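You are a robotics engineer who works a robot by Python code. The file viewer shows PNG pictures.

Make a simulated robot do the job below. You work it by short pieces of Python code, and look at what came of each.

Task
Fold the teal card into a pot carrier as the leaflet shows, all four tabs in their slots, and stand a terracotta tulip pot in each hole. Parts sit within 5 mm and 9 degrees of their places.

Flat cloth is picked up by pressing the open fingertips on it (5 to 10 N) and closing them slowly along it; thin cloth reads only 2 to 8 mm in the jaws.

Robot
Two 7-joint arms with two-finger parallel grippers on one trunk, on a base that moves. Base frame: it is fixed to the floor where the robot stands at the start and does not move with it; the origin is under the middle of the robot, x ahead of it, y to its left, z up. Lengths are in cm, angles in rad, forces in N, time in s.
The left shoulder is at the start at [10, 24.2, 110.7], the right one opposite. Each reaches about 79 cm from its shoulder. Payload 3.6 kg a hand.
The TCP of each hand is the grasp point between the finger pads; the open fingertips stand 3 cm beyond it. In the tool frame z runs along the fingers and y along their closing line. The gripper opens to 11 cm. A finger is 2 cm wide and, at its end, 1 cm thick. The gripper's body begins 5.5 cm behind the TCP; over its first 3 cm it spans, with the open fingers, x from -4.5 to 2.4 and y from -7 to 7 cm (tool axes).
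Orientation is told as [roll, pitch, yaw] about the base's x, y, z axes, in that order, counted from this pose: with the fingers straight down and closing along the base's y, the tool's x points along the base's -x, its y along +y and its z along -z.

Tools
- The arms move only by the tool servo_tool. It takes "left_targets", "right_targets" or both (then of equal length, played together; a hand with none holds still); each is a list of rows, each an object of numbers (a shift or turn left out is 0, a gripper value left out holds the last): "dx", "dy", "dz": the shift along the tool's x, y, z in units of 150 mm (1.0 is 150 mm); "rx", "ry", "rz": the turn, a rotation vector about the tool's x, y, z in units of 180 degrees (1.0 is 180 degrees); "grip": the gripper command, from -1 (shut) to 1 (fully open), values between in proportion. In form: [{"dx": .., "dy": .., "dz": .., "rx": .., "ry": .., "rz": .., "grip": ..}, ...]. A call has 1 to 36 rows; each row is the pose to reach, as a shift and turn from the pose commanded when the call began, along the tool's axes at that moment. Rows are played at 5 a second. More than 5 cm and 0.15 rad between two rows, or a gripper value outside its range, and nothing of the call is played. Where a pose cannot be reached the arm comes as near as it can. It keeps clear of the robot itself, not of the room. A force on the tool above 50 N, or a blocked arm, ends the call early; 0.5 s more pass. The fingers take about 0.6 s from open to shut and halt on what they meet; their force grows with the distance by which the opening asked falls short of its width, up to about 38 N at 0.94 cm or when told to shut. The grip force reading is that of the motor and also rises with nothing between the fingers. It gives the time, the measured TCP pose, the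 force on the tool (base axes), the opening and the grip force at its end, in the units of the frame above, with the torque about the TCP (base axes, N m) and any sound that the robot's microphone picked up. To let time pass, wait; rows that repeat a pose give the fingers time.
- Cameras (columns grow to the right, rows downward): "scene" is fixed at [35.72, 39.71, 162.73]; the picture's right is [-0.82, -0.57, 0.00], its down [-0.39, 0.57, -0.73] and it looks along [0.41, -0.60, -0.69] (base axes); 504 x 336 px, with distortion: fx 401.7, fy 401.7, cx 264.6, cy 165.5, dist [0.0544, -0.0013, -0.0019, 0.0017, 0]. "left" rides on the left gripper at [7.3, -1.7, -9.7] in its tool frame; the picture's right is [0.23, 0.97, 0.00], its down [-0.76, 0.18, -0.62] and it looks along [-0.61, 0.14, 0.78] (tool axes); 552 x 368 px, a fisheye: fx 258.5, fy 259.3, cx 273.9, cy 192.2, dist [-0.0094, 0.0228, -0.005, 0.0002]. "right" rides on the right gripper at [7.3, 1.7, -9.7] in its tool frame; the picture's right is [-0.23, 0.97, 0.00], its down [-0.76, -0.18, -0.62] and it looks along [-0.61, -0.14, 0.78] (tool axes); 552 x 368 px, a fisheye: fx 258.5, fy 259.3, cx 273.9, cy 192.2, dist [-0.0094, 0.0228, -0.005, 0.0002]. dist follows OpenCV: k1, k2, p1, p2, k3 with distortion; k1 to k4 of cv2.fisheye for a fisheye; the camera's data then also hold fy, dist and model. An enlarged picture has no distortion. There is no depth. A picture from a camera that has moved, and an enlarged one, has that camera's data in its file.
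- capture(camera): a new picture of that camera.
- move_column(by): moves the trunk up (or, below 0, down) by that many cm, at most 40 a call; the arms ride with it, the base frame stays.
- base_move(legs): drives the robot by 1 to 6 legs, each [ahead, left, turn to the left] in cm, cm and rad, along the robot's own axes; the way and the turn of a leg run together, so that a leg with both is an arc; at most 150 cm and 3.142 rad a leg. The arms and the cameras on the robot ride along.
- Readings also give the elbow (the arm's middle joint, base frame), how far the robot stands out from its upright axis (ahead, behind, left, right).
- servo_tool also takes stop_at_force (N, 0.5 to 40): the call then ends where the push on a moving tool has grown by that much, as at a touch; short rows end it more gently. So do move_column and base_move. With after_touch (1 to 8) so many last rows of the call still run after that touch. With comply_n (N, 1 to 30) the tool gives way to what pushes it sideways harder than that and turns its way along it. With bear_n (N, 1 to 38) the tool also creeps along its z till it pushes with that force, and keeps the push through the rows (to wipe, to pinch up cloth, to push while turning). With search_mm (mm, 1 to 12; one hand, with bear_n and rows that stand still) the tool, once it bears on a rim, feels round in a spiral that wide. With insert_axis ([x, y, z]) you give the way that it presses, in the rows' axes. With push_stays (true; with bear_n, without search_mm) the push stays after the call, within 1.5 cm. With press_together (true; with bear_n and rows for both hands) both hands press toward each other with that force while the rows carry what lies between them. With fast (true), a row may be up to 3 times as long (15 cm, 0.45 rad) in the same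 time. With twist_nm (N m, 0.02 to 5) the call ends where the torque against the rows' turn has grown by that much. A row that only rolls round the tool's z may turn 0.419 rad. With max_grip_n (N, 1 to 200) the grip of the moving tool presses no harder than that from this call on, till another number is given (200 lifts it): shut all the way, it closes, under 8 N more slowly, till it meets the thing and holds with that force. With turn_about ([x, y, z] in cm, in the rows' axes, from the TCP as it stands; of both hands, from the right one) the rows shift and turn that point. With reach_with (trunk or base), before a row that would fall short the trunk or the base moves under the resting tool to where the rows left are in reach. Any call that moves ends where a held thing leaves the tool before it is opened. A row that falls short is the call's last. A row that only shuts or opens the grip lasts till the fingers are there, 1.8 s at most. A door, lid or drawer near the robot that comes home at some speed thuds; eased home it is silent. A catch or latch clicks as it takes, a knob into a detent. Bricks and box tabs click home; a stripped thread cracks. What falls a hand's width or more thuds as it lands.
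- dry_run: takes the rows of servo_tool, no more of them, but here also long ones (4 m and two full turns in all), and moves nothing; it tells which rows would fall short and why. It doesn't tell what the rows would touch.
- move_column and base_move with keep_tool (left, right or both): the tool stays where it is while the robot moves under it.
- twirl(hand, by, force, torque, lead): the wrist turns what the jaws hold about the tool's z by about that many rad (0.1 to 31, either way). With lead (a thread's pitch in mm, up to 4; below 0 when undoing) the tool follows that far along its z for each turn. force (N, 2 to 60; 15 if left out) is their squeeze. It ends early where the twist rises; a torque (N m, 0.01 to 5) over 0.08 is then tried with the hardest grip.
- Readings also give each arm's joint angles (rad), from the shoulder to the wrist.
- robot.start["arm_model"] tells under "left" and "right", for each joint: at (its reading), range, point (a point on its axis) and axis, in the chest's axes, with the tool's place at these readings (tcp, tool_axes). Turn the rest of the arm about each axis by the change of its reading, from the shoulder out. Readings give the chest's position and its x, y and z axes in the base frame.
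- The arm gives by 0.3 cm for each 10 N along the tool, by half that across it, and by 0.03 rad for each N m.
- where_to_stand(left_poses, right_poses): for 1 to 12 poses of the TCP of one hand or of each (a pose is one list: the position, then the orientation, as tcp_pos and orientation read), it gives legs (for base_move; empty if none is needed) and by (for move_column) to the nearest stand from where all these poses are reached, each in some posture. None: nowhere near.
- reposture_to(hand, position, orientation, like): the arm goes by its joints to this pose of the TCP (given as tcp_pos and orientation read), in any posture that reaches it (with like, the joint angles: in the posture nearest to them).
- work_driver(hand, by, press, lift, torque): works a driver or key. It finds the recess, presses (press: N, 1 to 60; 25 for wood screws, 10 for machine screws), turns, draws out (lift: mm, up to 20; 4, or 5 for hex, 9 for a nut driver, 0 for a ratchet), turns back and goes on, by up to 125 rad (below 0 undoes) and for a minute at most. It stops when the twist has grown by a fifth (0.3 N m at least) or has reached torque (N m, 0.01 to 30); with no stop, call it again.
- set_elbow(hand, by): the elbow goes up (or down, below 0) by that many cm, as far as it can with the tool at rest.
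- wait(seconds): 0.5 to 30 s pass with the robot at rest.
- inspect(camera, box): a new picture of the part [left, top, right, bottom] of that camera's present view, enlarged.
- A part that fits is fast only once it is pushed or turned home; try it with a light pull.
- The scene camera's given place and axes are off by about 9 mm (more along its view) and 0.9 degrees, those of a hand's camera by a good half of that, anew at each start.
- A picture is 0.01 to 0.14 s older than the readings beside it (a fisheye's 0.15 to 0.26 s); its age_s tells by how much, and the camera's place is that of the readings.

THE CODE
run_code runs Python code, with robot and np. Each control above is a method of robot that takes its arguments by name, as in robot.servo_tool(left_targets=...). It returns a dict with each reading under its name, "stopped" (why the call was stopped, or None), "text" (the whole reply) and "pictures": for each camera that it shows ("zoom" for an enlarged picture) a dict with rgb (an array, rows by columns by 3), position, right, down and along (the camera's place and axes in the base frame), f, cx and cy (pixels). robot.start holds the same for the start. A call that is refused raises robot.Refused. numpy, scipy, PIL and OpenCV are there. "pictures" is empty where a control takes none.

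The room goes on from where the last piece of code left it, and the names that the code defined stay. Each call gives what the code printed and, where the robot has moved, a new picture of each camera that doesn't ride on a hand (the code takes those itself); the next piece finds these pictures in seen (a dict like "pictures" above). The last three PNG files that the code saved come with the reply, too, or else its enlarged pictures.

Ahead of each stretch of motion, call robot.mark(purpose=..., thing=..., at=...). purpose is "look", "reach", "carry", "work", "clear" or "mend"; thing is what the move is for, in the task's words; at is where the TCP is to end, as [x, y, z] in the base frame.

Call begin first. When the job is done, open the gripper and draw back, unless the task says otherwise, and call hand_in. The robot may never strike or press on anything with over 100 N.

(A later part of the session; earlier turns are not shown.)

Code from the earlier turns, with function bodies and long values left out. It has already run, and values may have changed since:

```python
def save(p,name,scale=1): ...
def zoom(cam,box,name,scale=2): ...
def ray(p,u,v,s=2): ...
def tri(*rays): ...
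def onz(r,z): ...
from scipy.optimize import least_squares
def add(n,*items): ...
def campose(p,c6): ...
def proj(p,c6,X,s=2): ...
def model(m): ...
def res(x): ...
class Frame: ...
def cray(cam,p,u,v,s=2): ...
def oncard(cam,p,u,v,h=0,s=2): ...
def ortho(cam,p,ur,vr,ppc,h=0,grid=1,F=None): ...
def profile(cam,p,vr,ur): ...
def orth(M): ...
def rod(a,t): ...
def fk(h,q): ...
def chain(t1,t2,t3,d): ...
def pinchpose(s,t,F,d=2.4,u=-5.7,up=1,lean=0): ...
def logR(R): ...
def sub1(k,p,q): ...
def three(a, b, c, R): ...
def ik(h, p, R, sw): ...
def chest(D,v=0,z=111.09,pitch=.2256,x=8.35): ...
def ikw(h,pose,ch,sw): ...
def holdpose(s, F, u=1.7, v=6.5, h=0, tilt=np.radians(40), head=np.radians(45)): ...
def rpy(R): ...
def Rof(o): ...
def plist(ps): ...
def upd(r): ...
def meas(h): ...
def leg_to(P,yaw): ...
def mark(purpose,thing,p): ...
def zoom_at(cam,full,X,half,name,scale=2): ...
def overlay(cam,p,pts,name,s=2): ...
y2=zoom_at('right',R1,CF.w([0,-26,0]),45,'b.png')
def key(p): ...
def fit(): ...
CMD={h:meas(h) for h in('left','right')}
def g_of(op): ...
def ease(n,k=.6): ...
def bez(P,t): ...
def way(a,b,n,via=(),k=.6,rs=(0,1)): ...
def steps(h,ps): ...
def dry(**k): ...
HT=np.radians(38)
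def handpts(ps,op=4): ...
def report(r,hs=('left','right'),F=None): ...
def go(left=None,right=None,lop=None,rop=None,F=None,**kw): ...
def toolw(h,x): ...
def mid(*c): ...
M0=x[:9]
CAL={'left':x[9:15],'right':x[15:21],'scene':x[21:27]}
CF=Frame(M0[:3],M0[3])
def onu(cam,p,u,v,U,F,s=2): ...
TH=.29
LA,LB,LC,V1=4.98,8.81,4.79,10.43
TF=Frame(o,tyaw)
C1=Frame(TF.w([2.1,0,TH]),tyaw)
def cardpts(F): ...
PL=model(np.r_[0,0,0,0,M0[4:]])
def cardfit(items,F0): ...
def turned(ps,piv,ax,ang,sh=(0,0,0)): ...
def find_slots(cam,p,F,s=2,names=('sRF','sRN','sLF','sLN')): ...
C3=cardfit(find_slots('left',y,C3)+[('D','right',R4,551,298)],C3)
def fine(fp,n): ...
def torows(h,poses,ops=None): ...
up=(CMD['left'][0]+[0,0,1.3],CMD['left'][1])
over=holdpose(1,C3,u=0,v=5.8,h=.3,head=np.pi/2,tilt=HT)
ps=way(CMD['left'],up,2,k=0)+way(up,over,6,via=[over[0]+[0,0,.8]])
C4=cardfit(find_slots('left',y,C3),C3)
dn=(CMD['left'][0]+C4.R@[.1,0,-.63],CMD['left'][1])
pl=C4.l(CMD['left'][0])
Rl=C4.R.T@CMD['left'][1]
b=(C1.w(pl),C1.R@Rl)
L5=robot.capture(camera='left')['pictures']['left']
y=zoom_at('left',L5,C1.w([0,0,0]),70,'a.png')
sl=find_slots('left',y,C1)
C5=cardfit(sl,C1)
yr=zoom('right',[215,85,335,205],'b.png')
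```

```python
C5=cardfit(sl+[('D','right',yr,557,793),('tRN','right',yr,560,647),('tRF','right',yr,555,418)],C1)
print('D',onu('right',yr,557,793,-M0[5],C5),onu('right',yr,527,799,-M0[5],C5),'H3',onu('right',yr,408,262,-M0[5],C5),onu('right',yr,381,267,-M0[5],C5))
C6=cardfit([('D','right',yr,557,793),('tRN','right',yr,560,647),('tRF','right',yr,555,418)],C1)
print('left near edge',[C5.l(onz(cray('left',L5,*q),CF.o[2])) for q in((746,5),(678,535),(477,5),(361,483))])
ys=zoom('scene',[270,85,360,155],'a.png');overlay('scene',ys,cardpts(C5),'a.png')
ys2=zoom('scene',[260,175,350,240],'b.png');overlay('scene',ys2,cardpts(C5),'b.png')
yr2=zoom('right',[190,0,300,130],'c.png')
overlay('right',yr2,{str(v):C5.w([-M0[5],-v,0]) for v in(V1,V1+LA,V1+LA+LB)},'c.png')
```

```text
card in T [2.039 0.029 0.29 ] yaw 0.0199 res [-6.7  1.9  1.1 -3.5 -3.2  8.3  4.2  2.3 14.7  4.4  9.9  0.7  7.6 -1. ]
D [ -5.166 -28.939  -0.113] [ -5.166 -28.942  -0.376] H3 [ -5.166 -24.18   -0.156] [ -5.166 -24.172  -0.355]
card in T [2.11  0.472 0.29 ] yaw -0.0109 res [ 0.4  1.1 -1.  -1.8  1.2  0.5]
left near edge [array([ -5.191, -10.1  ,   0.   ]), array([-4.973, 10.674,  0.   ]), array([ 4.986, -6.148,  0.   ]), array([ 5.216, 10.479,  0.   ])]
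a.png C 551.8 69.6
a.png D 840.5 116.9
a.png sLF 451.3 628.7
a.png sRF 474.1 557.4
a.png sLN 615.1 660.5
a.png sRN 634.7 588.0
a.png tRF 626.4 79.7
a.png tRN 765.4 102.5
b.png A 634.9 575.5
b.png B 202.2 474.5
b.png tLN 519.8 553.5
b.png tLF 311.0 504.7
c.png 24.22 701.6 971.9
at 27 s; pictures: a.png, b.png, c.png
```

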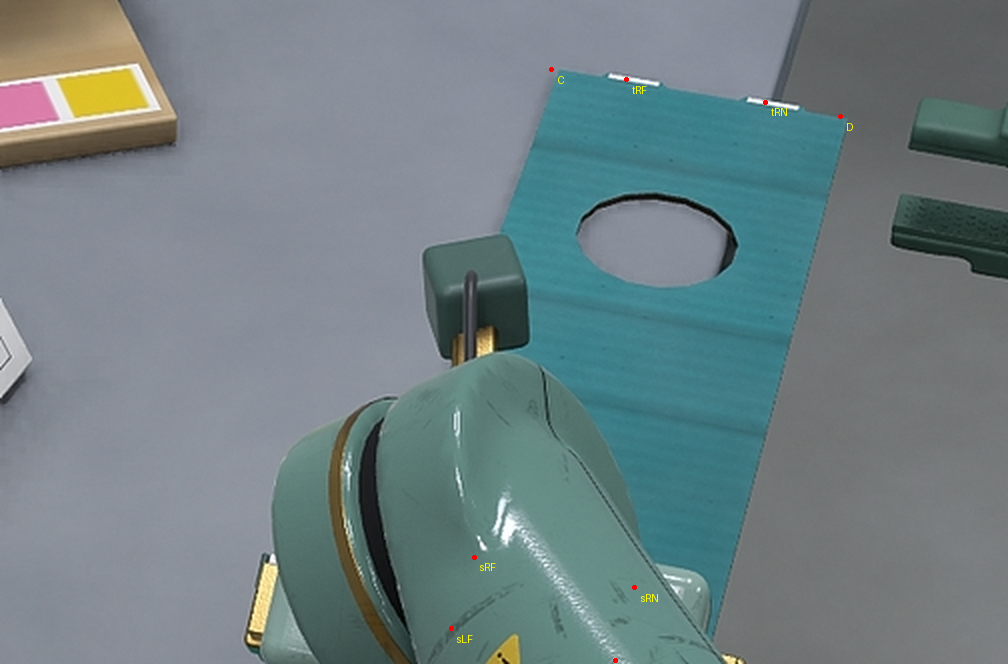

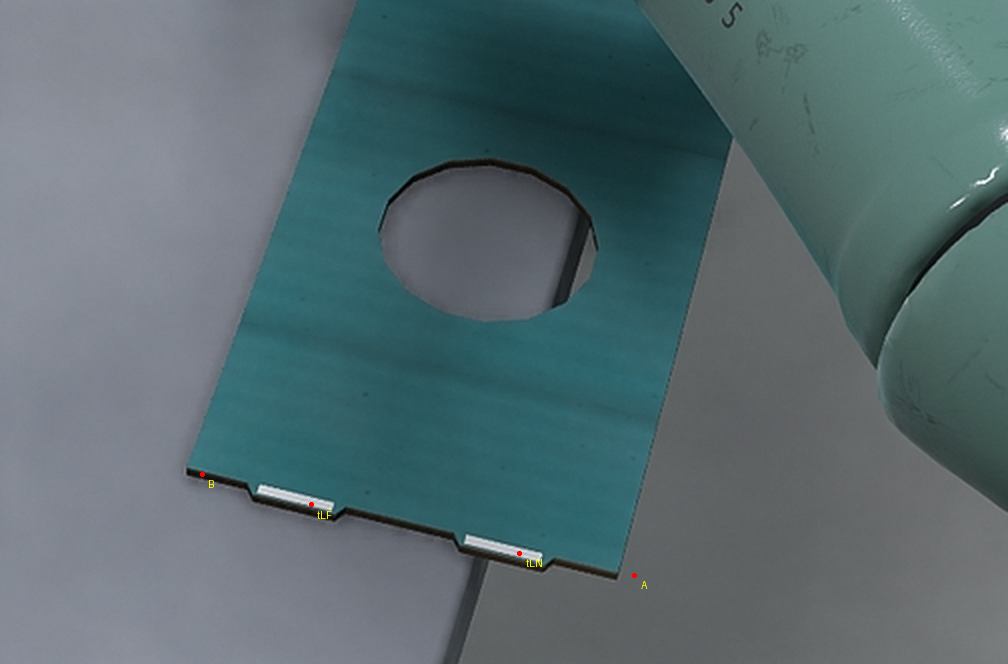

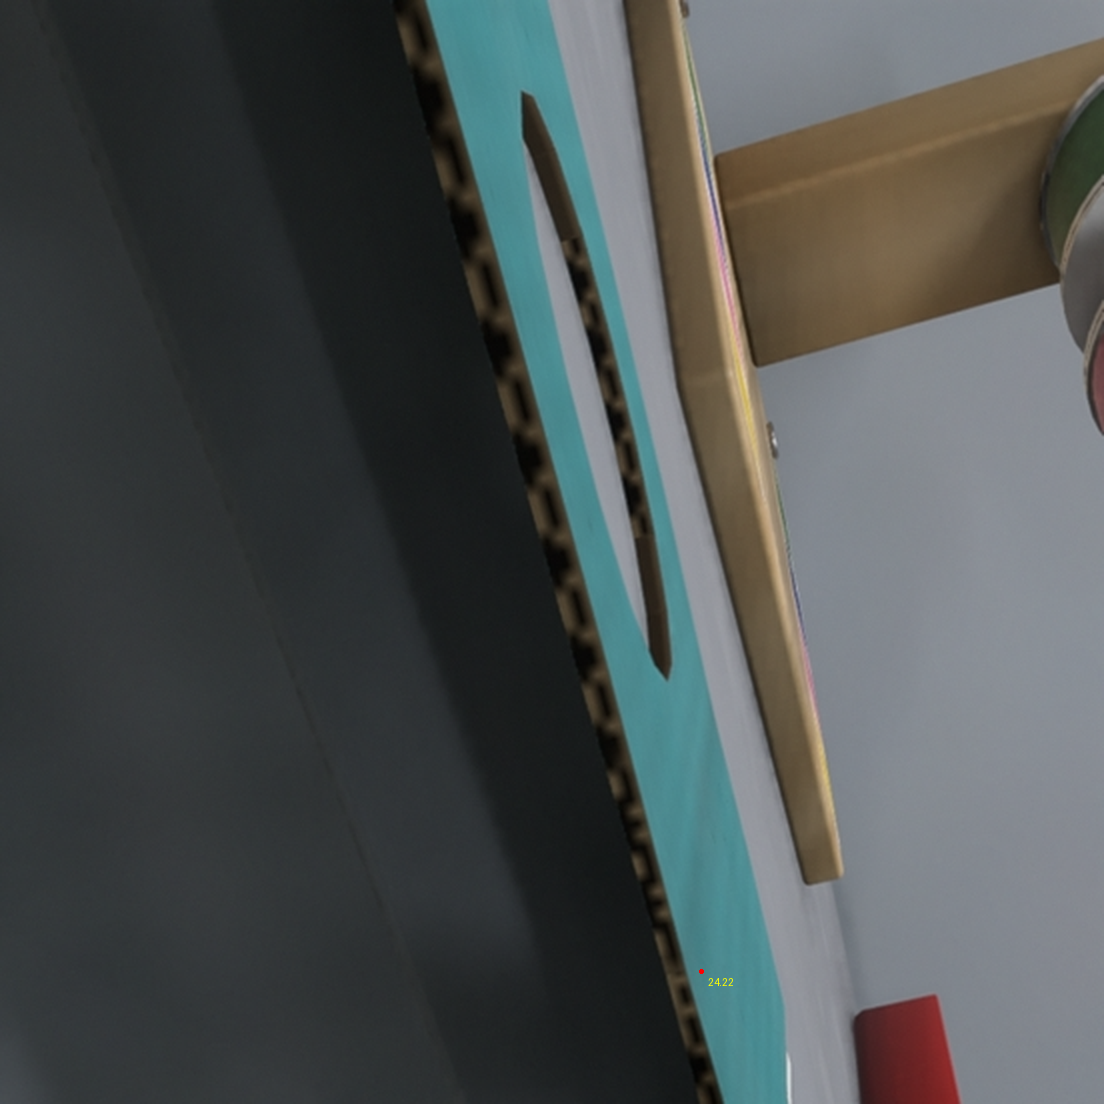

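```python
C5=cardfit(sl+[('A','scene',ys2,619,572),('B','scene',ys2,187,468),('tLF','scene',ys2,295,498),('tLN','scene',ys2,503,548),('D','scene',ys,848,118),('tRF','scene',ys,633,79),('tRN','scene',ys,772,103)],C1)
def pinchpose(s,t,F,d=2.4,u=-5.7,up=1,lean=0):
    v,z,c=chain(*t,d)
    Rf=np.array([[0,0,up],[0,-up,0],[1,0,0]],float).T
    R=rod([1,0,0],s*(c-1.5*np.pi))@rod([0,1,0],lean)@Rf
    return F.w([u,s*v,z-TH/2]),F.R@R
DD=2.3
g=pinchpose(-1,(0,0,0),C5,d=DD,u=-5.75);print(TF.l(g[0]+3*g[1][:,2]))
mark('reach','teal card, right end panel',g[0])
r=go(right=way(CMD['right'],g,6),rop=np.linspace(2.8,1.5,6),F=C5,stop_at_force=6)
yr=zoom('right',[215,70,335,190],'b.png');overlay('right',yr,dict(cardpts(C5),H3=C5.w([-M0[5],-24.22,0])),'b.png')
```

```text
card in T [2.042 0.006 0.29 ] yaw 0.0078 res [-3.5 -3.7  2.8 -2.2 -4.8  1.6  1.6  2.5  0.4  1.2  1.6  0.2  1.9  1.4  1.7  2.1  2.3  1.2  3.4  1.5  3.3  1.2]
[ -0.502 -26.535   0.145]
stopped: None t 29.7 {"right joints allow a turn about the tool's z of": [1.745, -6.283]}
left pos [0.132 6.861 2.594] err [-0.089 -0.071  0.064] rot [-3.  1.  3.] F [0.975 0.424 4.5  ] M [-0.036 -0.178  0.08 ] op 10.28 gf 14.2 q [1.552, 0.552, -1.401, 1.426, 2.189, -1.286, 2.677]
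right pos [ -5.891 -26.569  -0.006] err [-0.141 -0.049  0.139] rot [-0. -0. -6.] F [ 0.342  0.416 -0.2  ] M [-0.019  0.006  0.   ] op 1.49 gf 0.1 q [-0.009, 0.297, -0.089, 2.131, -0.326, -0.424, 2.356]
b.png C 577.3 647.6
b.png tRF 584.3 784.7
b.png tRN 595.2 1100.0
b.png H3 423.3 720.0
at 30 s; pictures: scene, b.png
```

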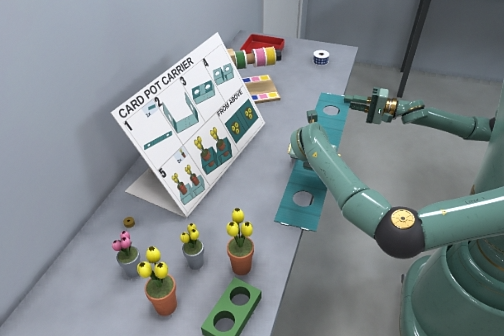

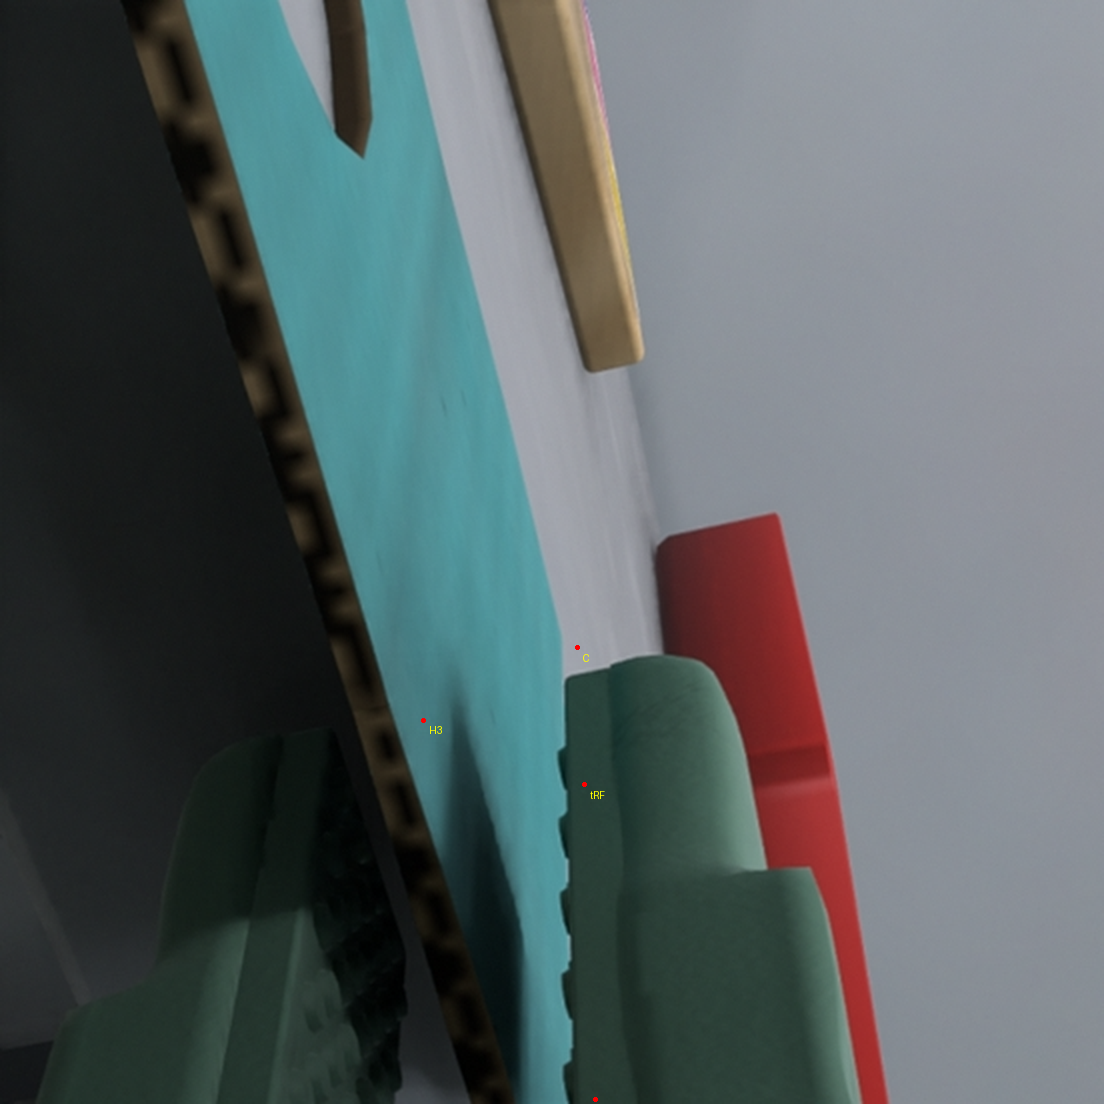

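```python
LA,LB,LC,V1=4.97,8.76,4.79,10.48
CMD['right']=(meas('right')[0],CMD['right'][1])
OFF=np.array([-.1,0,-.05])
def pp(s,t,F,d=None,sh=(0,0,0)):
    p,R=pinchpose(s,t,F,d=d or DD,u=-5.75);return p+F.R@(OFF+sh),R
DD=2.36
g=pp(-1,(0,0,0),C5)
r=go(right=[g,g,g],rop=[1.5,0,0],F=C5,max_grip_n=32)
fp1=[(0,0,0),(2,14,0),(16,25,0),(40,31,2)]
ps=[pp(-1,t,C5) for t in fine(fp1,14)];print(steps('right',ps))
mark('work','teal card, right outer wall',ps[-1][0])
r=go(right=ps,F=C5,stop_at_force=14)
L6=robot.capture(camera='left')['pictures']['left'];R6=robot.capture(camera='right')['pictures']['right']
def chainpts(s,t,F):
    a=np.radians(np.cumsum(t));v=V1+np.r_[0,np.cumsum(np.array([LA,LB,LC])*np.cos(a))];z=np.r_[0,np.cumsum(np.array([LA,LB,LC])*np.sin(a))]-TH/2
    d={}
    for n,vv,zz in zip(('H1','H2','H3','E'),v,z):
        d[n+'n']=F.w([-M0[5],s*vv,zz]);d[n+'f']=F.w([M0[5],s*vv,zz])
    d.update({k:F.w(PL[k]) for k in PL if k[0]=='s'});return d
overlay('left',L6,chainpts(-1,fp1[-1],C5),'a.png');overlay('right',R6,chainpts(-1,fp1[-1],C5),'b.png')
ys=zoom('scene',[270,80,375,160],'c.png');overlay('scene',ys,chainpts(-1,fp1[-1],C5),'c.png')
```

```text
stopped: None t 30.9 {'left_mean force': [-0.47, -0.05, 3.82], 'right_mean force': [0.51, 1.04, 1.86], "right joints allow a turn about the tool's z of": [1.745, -6.283]}
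left pos [0.132 6.861 2.594] err [-0.089 -0.071  0.064] rot [-2.  1.  1.] F [-0.606  0.403  3.4  ] M [-0.016 -0.016 -0.05 ] op 10.28 gf 13.5 q [1.55, 0.552, -1.4, 1.424, 2.192, -1.286, 2.672]
right pos [ -5.687 -26.686  -0.186] err [ 0.163 -0.116  0.009] rot [-2. -2.  1.] F [1.005 0.519 1.8  ] M [ 0.032 -0.031 -0.02 ] op 0.18 gf 37.9 q [-0.009, 0.304, -0.087, 2.126, -0.325, -0.41, 2.354]
(np.float64(1.2760387351926046), np.float64(0.09100645385399106))
stopped: None t 38.1 {"right joints allow a turn about the tool's z of": [1.92, -6.283]}
left pos [0.182 7.149 2.694] err [-0.039  0.218  0.164] rot [-3.  1. -1.] F [-1.225  1.755  4.2  ] M [ 0.03  -0.136 -0.03 ] op 10.28 gf 14.4 q [1.55, 0.552, -1.401, 1.424, 2.19, -1.288, 2.67]
right pos [ -5.791 -17.69   13.674] err [0.059 0.139 0.135] rot [ 3.  2. -4.] F [1.17  0.047 0.8  ] M [-0.043  0.161 -0.22 ] op 0.18 gf 38.3 q [0.504, 0.541, -0.606, 2.423, -0.094, -1.374, 1.569]
a.png H1n 747.9 0.5
a.png sLF 504.1 210.3
a.png sRF 525.8 114.5
a.png sLN 658.9 245.8
a.png sRN 671.7 151.4
b.png H3n 502.7 292.5
b.png H3f 522.9 175.0
b.png En 548.4 436.6
b.png Ef 549.0 274.7
c.png H1n 672.6 423.2
c.png H1f 395.5 370.8
c.png H2n 701.2 292.7
c.png H2f 424.6 242.8
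c.png H3n 747.4 58.0
c.png H3f 461.5 10.7
c.png sLF 395.9 590.1
c.png sRF 416.9 528.1
c.png sLN 538.8 619.1
c.png sRN 557.1 555.9
at 38 s; pictures: scene, a.png, b.png, c.png
```

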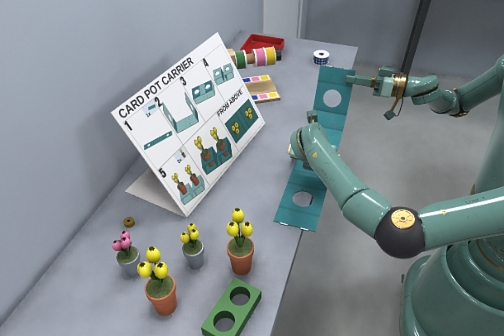

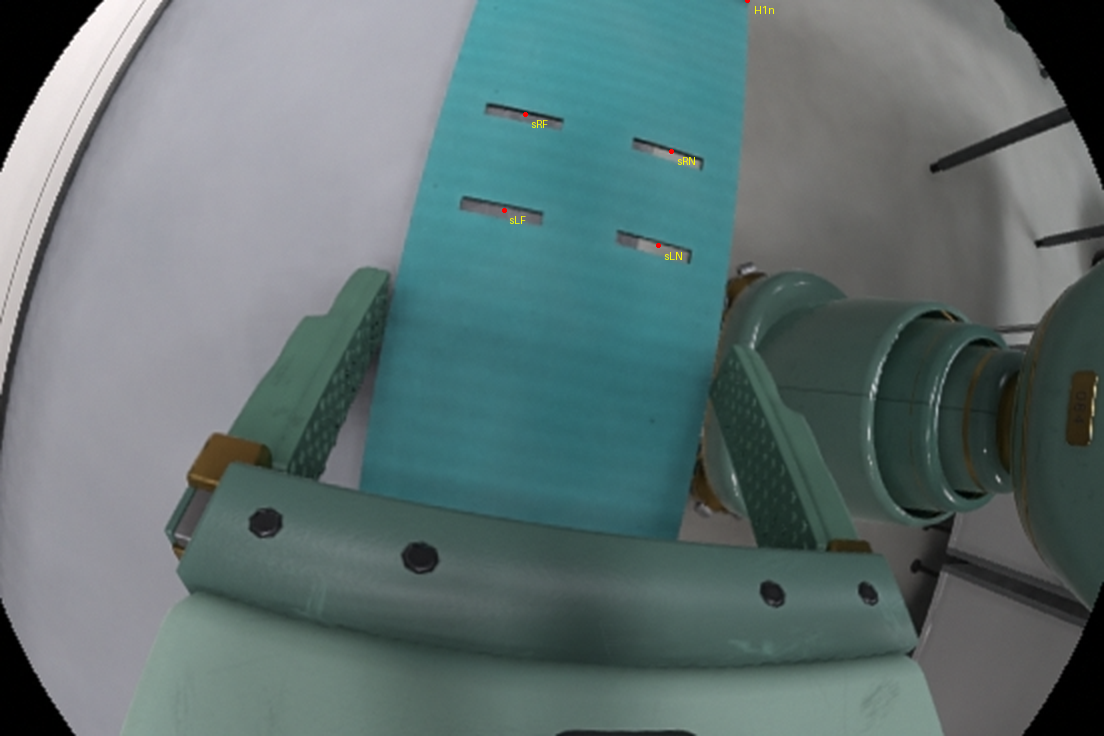

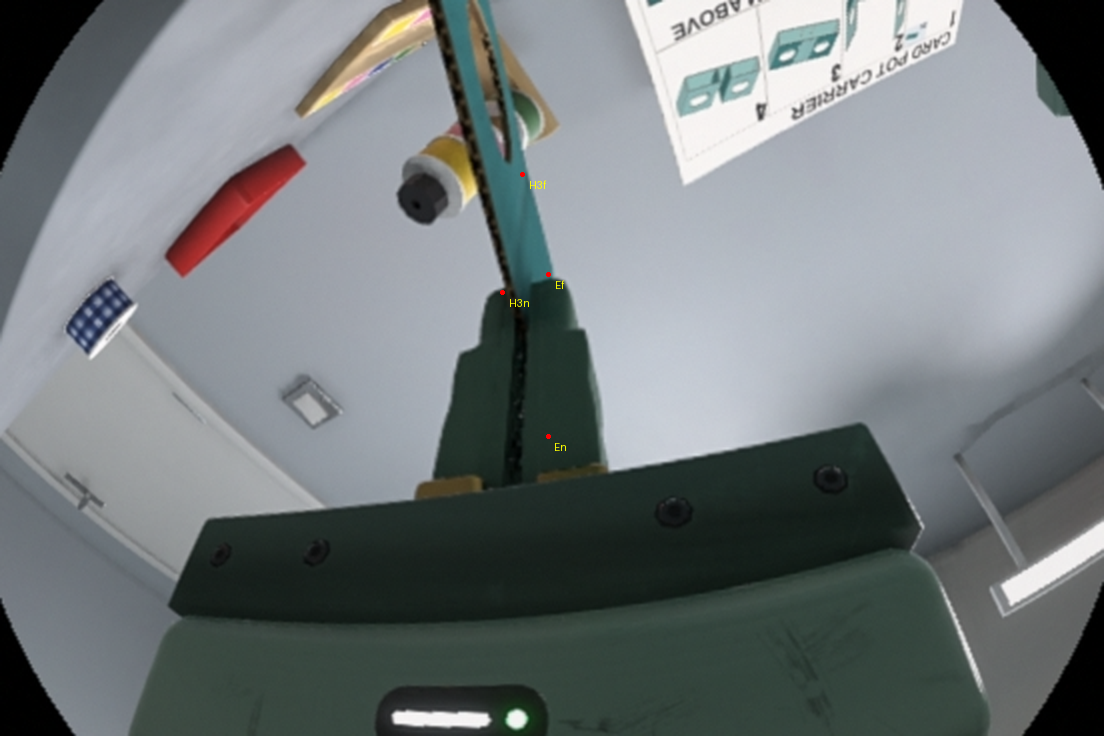

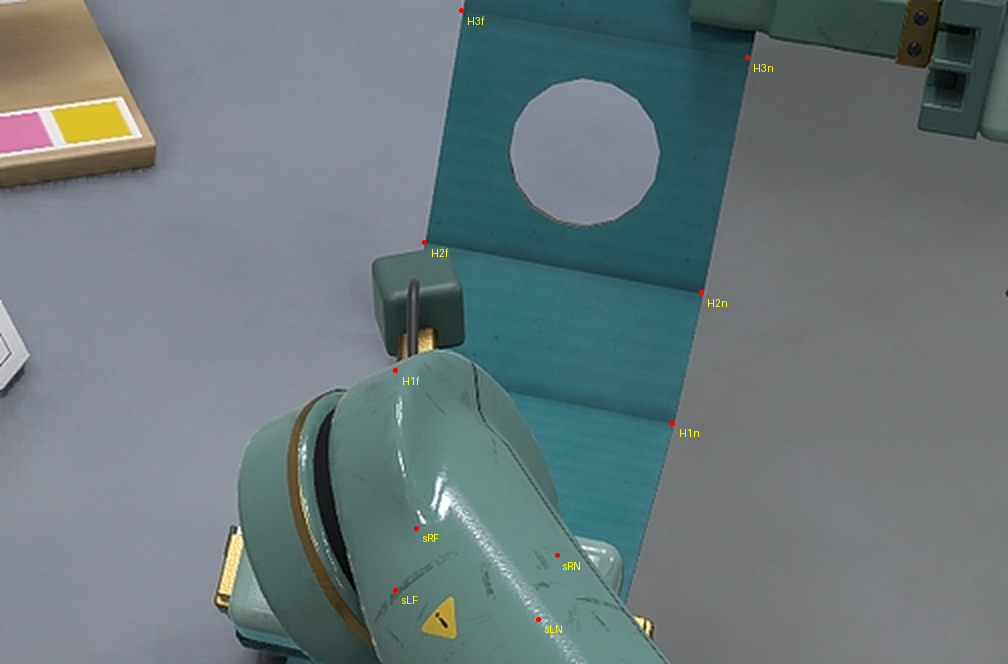

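```python
fp2=[(40,31,2),(68,33,6),(85,36,14),(90,40,32)]
fp3=[(90,40,32),(90,46,58),(90,54,80),(90,67,92),(90,83,96)]
ps=[pp(-1,t,C5) for t in fine(fp2,14)];ps3=[pp(-1,t,C5) for t in fine(fp3,17)];print(steps('right',ps+ps3))
mark('work','teal card, right top and inner wall',ps3[-1][0])
r=go(right=ps,F=C5);tt=fp2[-1]
def calm(r,h,f=10,m=.7): return not r['stopped'] and np.linalg.norm(r[h+'_ft_force'])<f and np.linalg.norm(r[h+'_moment'])<m and np.linalg.norm(meas(h)[0]-CMD[h][0])<.6
if calm(r,'right'):
    r=go(right=ps3,F=C5);tt=fp3[-1]
L6=robot.capture(camera='left')['pictures']['left'];R6=robot.capture(camera='right')['pictures']['right']
overlay('left',L6,chainpts(-1,tt,C5),'a.png');overlay('right',R6,chainpts(-1,tt,C5),'b.png')
y=zoom_at('left',L6,C5.w([0,-1.72,.5]),70,'c.png')
```

```text
(np.float64(1.5237005296288935), np.float64(0.1109530738767828))
stopped: None t 41.3 {"right joints allow a turn about the tool's z of": [2.793, -5.236]}
left pos [0.1   6.892 2.624] err [-0.121 -0.04   0.094] rot [-5. -2.  2.] F [-2.477  0.789  4.5  ] M [-0.023 -0.171  0.   ] op 10.28 gf 13.8 q [1.55, 0.553, -1.401, 1.429, 2.185, -1.281, 2.672]
right pos [-5.716 -2.6   12.204] err [ 0.134  0.004 -0.011] rot [ -4.   1. -12.] F [2.426 0.696 0.4  ] M [ 0.084 -0.1   -0.25 ] op 0.18 gf 38.3 q [0.99, 0.288, -1.267, 2.143, -0.049, -1.944, 0.548]
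stopped: None t 45.0 {"right joints allow a turn about the tool's z of": [4.887, -3.491]}
left pos [0.084 6.876 2.614] err [-0.136 -0.056  0.084] rot [-4.  1.  2.] F [-1.291 -0.428  3.8  ] M [-0.069 -0.02   0.01 ] op 10.28 gf 13.9 q [1.55, 0.552, -1.401, 1.426, 2.189, -1.285, 2.672]
right pos [-5.759 -1.747  3.404] err [ 0.091 -0.003 -0.079] rot [-3. -3. -5.] F [ 0.693  0.199 -1.   ] M [ 0.053 -0.164 -0.12 ] op 0.18 gf 38.3 q [1.335, 0.286, -1.845, 1.957, 0.26, -2.229, -0.581]
a.png H1n 748.4 2.7
a.png H3n 845.5 103.0
a.png En 756.8 167.5
a.png Ef 441.6 85.6
a.png sLF 502.4 213.7
a.png sRF 524.6 117.2
a.png sLN 657.8 249.8
a.png sRN 671.1 154.7
b.png H1n 836.8 400.7
b.png H1f 739.0 256.8
b.png H2n 853.5 254.0
b.png H2f 730.5 153.5
b.png H3n 506.1 277.9
b.png H3f 523.0 167.8
b.png En 550.6 426.6
b.png Ef 548.5 268.4
b.png sLF 477.0 336.2
b.png sRF 555.6 319.2
b.png sLN 462.4 413.8
b.png sRN 558.1 395.7
at 45 s; pictures: scene, a.png, b.png, c.png
```

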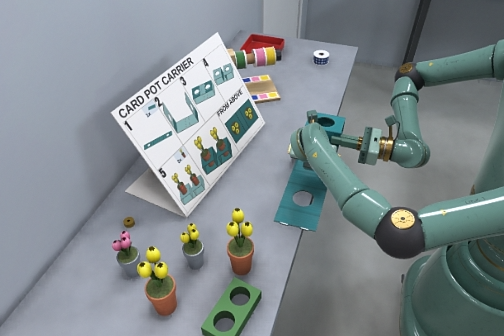

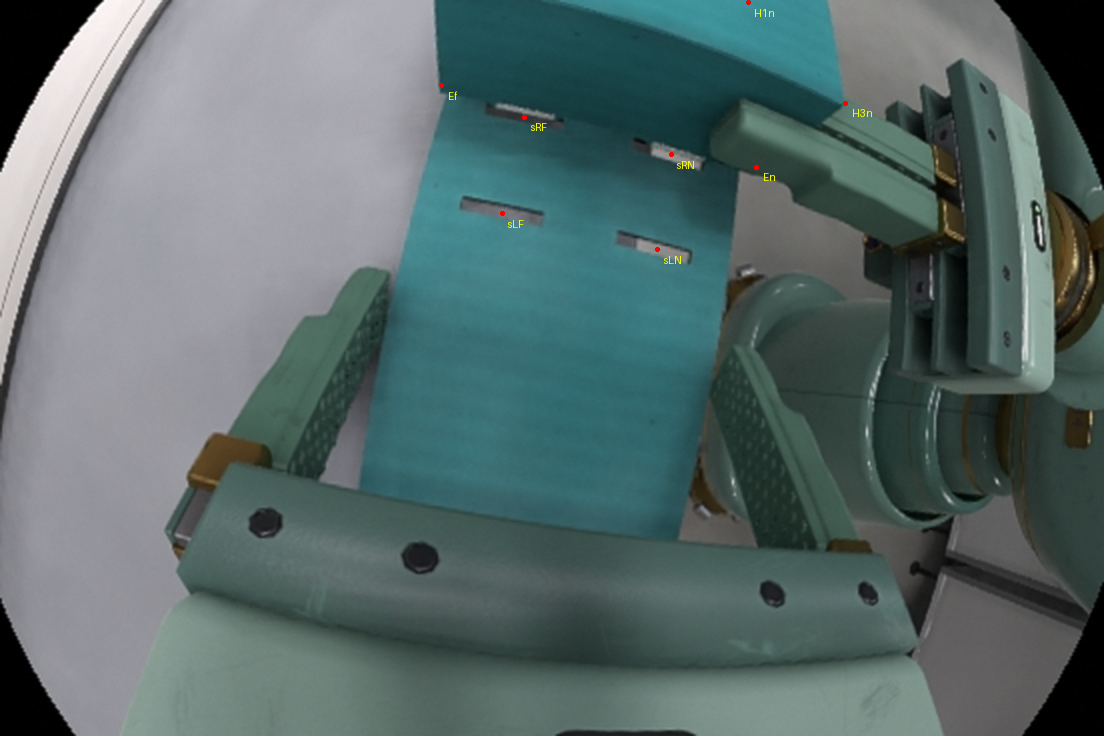

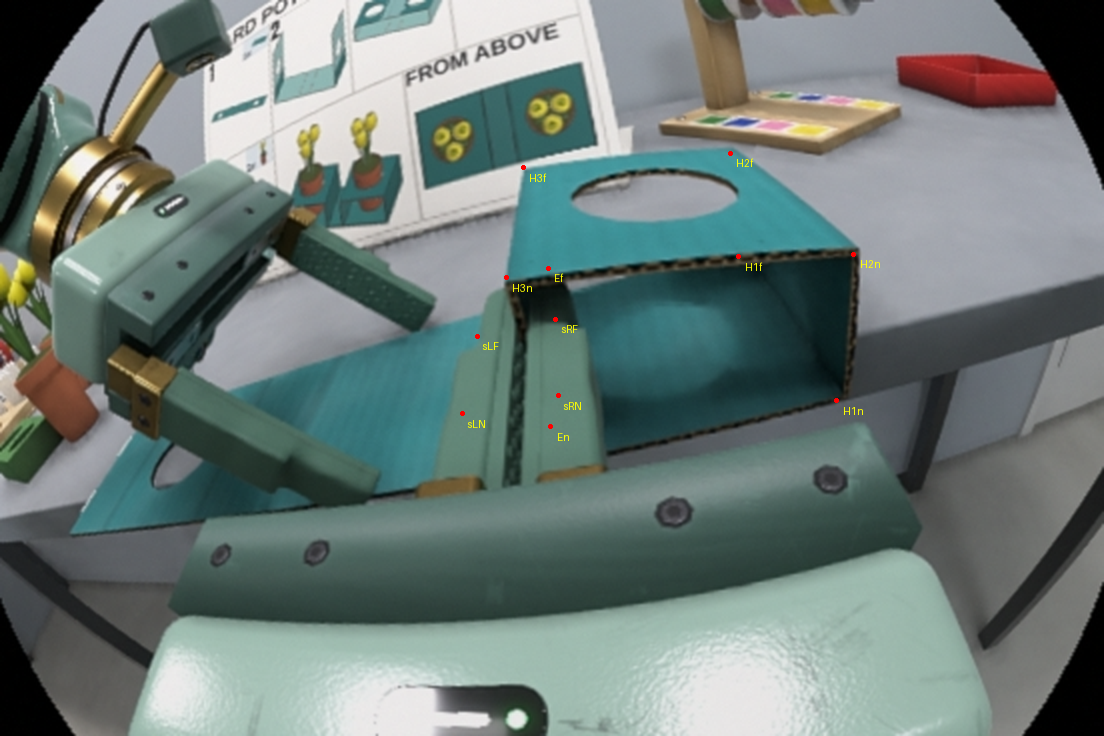

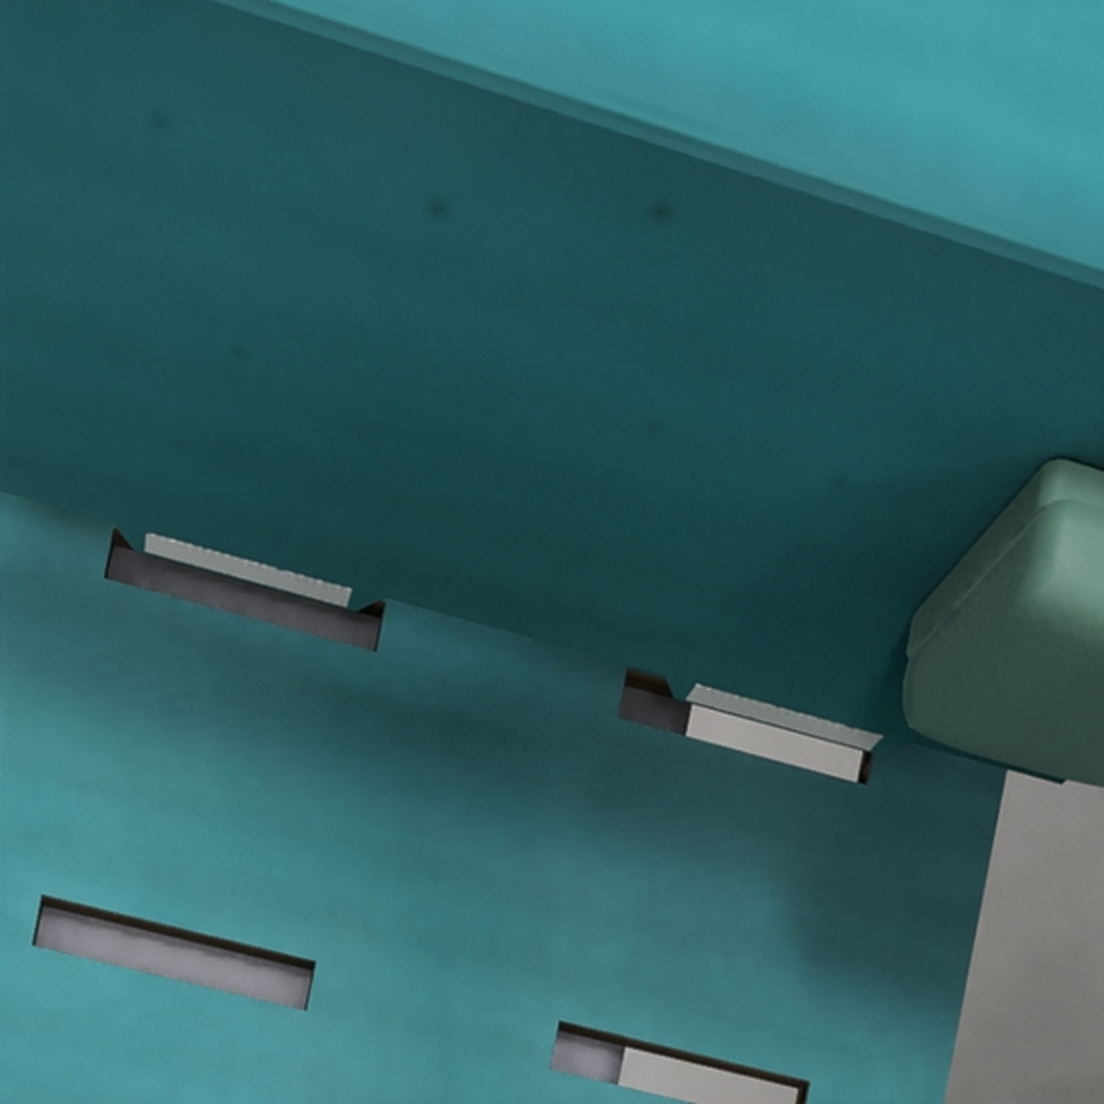

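```python
print([oncard('right',y2,*q) for q in((287,451),(305,447),(319,564),(302,567),(328,756),(345,753),(357,853),(341,856))])
print([oncard('right',y2,*q) for q in((300,425),(282,443),(300,570),(321,581))])
def localcam(cam,p,F,pts):
    def res(x): return np.r_[np.concatenate([proj(p,CAL[cam]+x,F.w(X))-q for X,q in pts]),x/[.1,.1,.1,.003,.003,.003]]
    s=least_squares(res,np.zeros(6));print('cam',s.x,'res',s.fun.round(1));return CAL[cam]+s.x
SW=.235;U0,U1=1.205,3.775;SV=1.723
c6=localcam('left',y,C5,[([U1,SV-SW,0],(42,895)),([U0,SV-SW,0],(316,961)),([U0,SV+SW,0],(306,1010)),([U1,SV+SW,0],(32,945)),([-U0,SV-SW,0],(559,1021)),([-U1,SV-SW,0],(810,1081)),([-U0,SV+SW,0],(550,1069)),([U1,-SV+SW,0],(104,577)),([U0,-SV+SW,0],(376,652)),([U0,-SV-SW,0],(385,602)),([-U0,-SV+SW,0],(618,717)),([-U1,-SV+SW,0],(867,784)),([-U0,-SV-SW,0],(627,670))])
def tabfit(p,c6,F,pts,v0,z0):
    def res(x): return np.concatenate([proj(p,c6,F.w([u+x[2],x[0],x[1]]))-q for u,q in pts])
    s=least_squares(res,[v0,z0,0]);print('v,z,du',s.x,'res',s.fun.round(1))
    s=least_squares(lambda x:res([x[0],x[1],0]),[v0,z0]);print('v,z',s.x,'res',s.fun.round(1));return s.x
W0,W1=2.49-.905,2.49+.905
tabfit(y,c6,C5,[(W1,(146,533)),(W0,(351,588)),(-W0,(695,684)),(-W1,(882,735))],-1.6,1)
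tabfit(y,c6,C5,[(W1,(145,551)),(W0,(347,607)),(-W0,(686,701)),(-W1,(872,752))],-1.6,1)
```

```text
[array([ -3.301, -29.339,   0.   ]), array([ -3.295, -29.075,   0.   ]), array([ -1.467, -29.096,   0.   ]), array([ -1.484, -29.35 ,   0.   ]), array([  1.707, -29.347,   0.   ]), array([  1.721, -29.081,   0.   ]), array([  3.525, -29.1  ,  -0.   ]), array([  3.516, -29.357,   0.   ])]
[array([ -3.636, -29.105,   0.   ]), array([ -3.437, -29.394,   0.   ]), array([ -1.444, -29.385,   0.   ]), array([ -1.194, -29.1  ,   0.   ])]
cam [ 0.023  0.138 -0.177  0.001  0.002 -0.006] res [ 0.2  0.1 -0.8  0.4 -0.2  0.5  0.4  0.4  1.  -0.2 -0.3  0.4  0.8 -0.2 -0.1  0.4 -0.8 -1.  -0.4  0.1  0.3 -0.  -0.6  0.3  0.5 -0.9  0.2  1.4 -1.8  0.3  0.6 -2.1]
v,z,du [-1.36   1.112 -0.001] res [-0.3 -0.9  0.5  0.9 -0.1 -0.3 -0.2  0.3]
v,z [-1.358  1.114] res [-0.4 -0.9  0.5  0.9 -0.1 -0.3 -0.2  0.3]
v,z,du [-1.297  0.928 -0.005] res [-0.8  0.7  0.5  0.4  0.7 -0.5 -0.4 -0.7]
v,z [-1.289  0.942] res [-1.5  0.5 -0.   0.3  0.6 -0.5 -0.4 -0.7]
at 45 s; pictures: none, as the robot has not moved
```

```python
fin=pp(-1,(90,90,90),C5)
t1=(CMD['right'][0]+C5.R@[0,-.15,-.68],fin[1])
mark('work','right tabs into their slots',fin[0])
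r=go(right=way(CMD['right'],t1,3,k=0),F=C5)
y=zoom_at('left',L6,C5.w([0,-1.72,.5]),70,'c.png')
```

```text
stopped: None t 45.8 {"right joints allow a turn about the tool's z of": [4.887, -3.491]}
left pos [0.081 6.866 2.614] err [-0.139 -0.065  0.084] rot [-4.  1.  2.] F [-0.689 -0.515  3.   ] M [-0.034 -0.042  0.03 ] op 10.28 gf 13.7 q [1.55, 0.552, -1.401, 1.428, 2.189, -1.283, 2.674]
right pos [-5.675 -1.879  2.824] err [0.175 0.015 0.021] rot [ 7. -4. -2.] F [1.447 0.589 0.   ] M [ 0.05  -0.173 -0.16 ] op 0.18 gf 37.9 q [1.332, 0.286, -1.861, 1.944, 0.246, -2.218, -0.578]
at 46 s; pictures: scene, c.png
```

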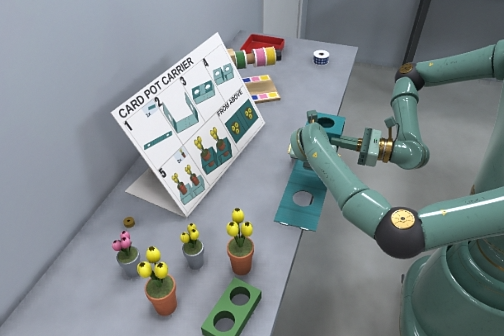

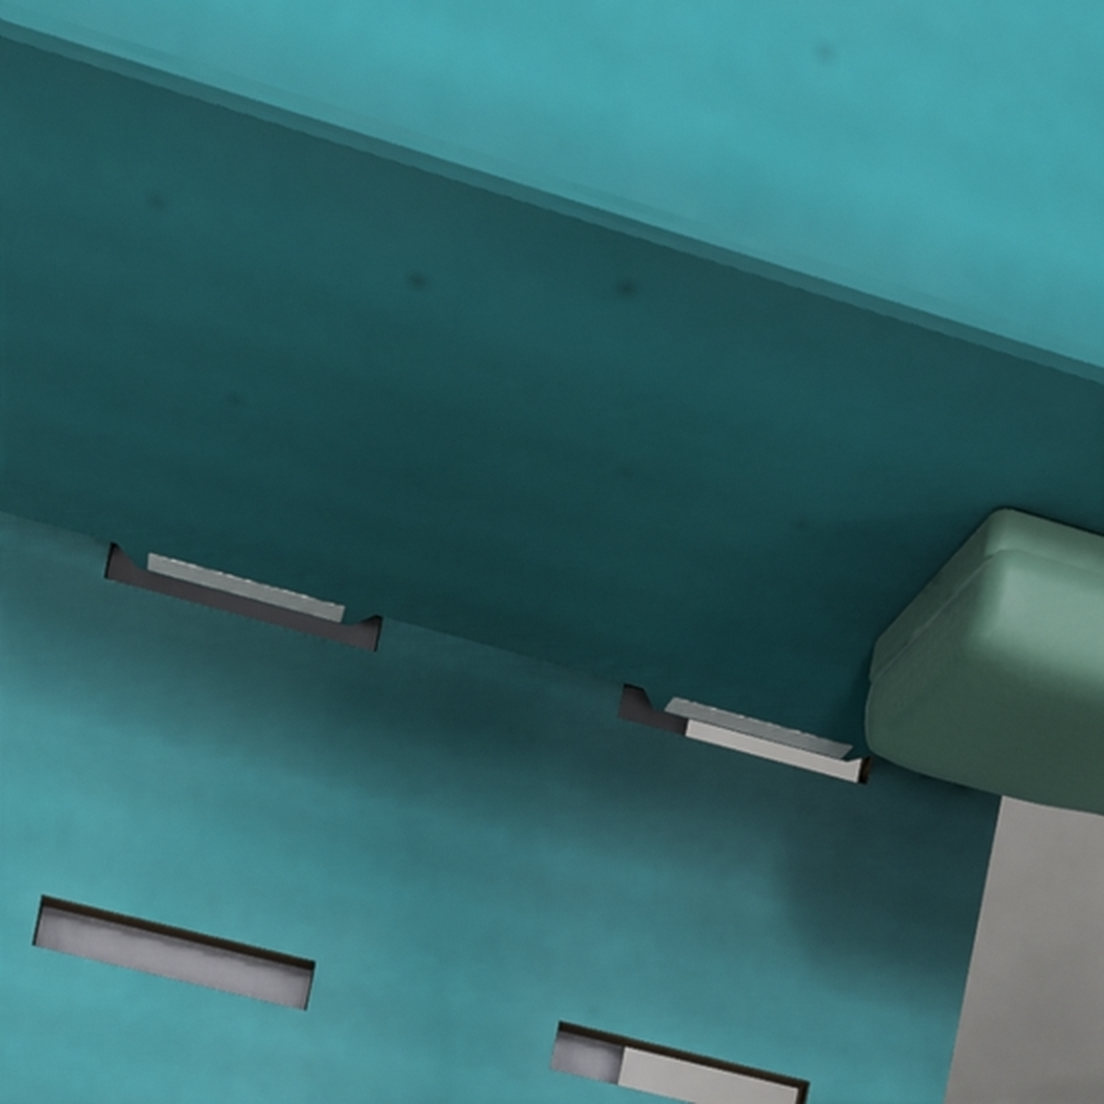

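```python
SP=[([U1,SV-SW,0],(42,895)),([U0,SV-SW,0],(316,961)),([U0,SV+SW,0],(306,1010)),([U1,SV+SW,0],(32,945)),([-U0,SV-SW,0],(559,1021)),([-U1,SV-SW,0],(810,1081)),([-U0,SV+SW,0],(550,1069)),([U1,-SV+SW,0],(104,577)),([U0,-SV+SW,0],(376,652)),([-U0,-SV+SW,0],(618,717)),([-U1,-SV+SW,0],(867,784))]
c6=localcam('left',y,C5,SP)
tabfit(y,c6,C5,[(W1,(149,553)),(W0,(345,606)),(-W0,(673,698)),(-W1,(852,746))],-1.6,1)
tabfit(y,c6,C5,[(W1,(148,570)),(W0,(341,622)),(-W0,(665,713)),(-W1,(843,761))],-1.6,1)
print(C5.l(campose(y,c6)[0]))
```

```text
cam [ 0.018  0.135 -0.18   0.     0.002 -0.006] res [ 0.1  0.1 -0.8  0.3 -0.3  0.4  0.3  0.4  1.  -0.3 -0.2  0.3  0.8 -0.2 -0.1  0.3 -0.8 -1.1  0.4 -0.2 -0.4  0.1  0.2  1.4 -1.8  0.1  0.5 -1.9]
v,z,du [-1.584  0.41  -0.007] res [-0.2  0.2 -0.   0.9  0.1 -1.1  0.1 -0. ]
v,z [-1.574  0.428] res [-1.1 -0.  -0.6  0.8 -0.1 -1.1  0.1  0. ]
v,z,du [-1.528  0.23  -0.009] res [-0.7  0.5  0.2  1.4  0.7 -1.2 -0.2 -0.9]
v,z [-1.514  0.255] res [-1.9  0.3 -0.6  1.2  0.4 -1.2 -0.2 -0.8]
[ 2.236  6.759 15.337]
at 46 s; pictures: none, as the robot has not moved
```

```python
t2=(CMD['right'][0]+C5.R@[0,-.02,-.75],CMD['right'][1])
mark('work','right tabs into their slots',t2[0])
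r=go(right=way(CMD['right'],t2,6,k=0)+[t2],F=C5,stop_at_force=9)
print(r['text'][-500:])
y=zoom_at('left',L6,C5.w([0,-1.72,.5]),70,'c.png')
R6=robot.capture(camera='right')['pictures']['right'];overlay('right',R6,chainpts(-1,(90,90,90),C5),'b.png')
```

```text
stopped: stopped in row 7 (right hand): the force on the tool changed by as much as was asked; the commanded pose now lies on the row's line, as far along as the tool got t 47.8 {"right joints allow a turn about the tool's z of": [4.887, -3.316], 'heard': 'click, click', 'stopped in row 7 (right hand)': "the force on the tool changed by as much as was asked; the commanded pose now lies on the row's line, as far along as the tool got"}
left pos [0.062 6.872 2.624] err [-0.158 -0.059  0.094] rot [-6. -4.  3.] F [-0.186 -0.255  2.6  ] M [-0.018 -0.057  0.   ] op 10.28 gf 14.2 q [1.548, 0.553, -1.4, 1.433, 2.182, -1.278, 2.674]
right pos [-5.74  -1.785  2.414] err [0. 0. 0.] rot [0. 0. 0.] F [-0.858  0.273  2.2  ] M [-0.12   0.017 -0.05 ] op 0.18 gf 37.9 q [1.328, 0.283, -1.866, 1.934, 0.239, -2.218, -0.583]
ght joints allow a turn about the tool's z of: [4.887, -3.316]
trunk travel left (down, up): [-22.5, 53.8]
robot x, y, heading: [14.96, -57.6, 0.299]
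stands out: [65.0, 31.9, 45.3, 36.3]
chest position: [22.84, -55.13, 111.21]
chest axes: [[0.9311, 0.2887, -0.223], [-0.2962, 0.9551, -0.0001], [0.213, 0.0661, 0.9748]]
heard: click, click
stopped in row 7 (right hand): the force on the tool changed by as much as was asked; the commanded pose now lies on the row's line, as far along as the tool got
b.png H1n 834.8 387.3
b.png H1f 734.9 246.1
b.png H2n 852.6 231.3
b.png H2f 727.3 140.1
b.png H3n 501.2 288.7
b.png H3f 520.7 175.0
b.png En 546.0 435.2
b.png Ef 546.1 275.2
b.png sLF 465.8 321.1
b.png sRF 546.3 304.7
b.png sLN 447.6 397.0
b.png sRN 546.3 379.3
at 48 s; pictures: scene, c.png, b.png
```

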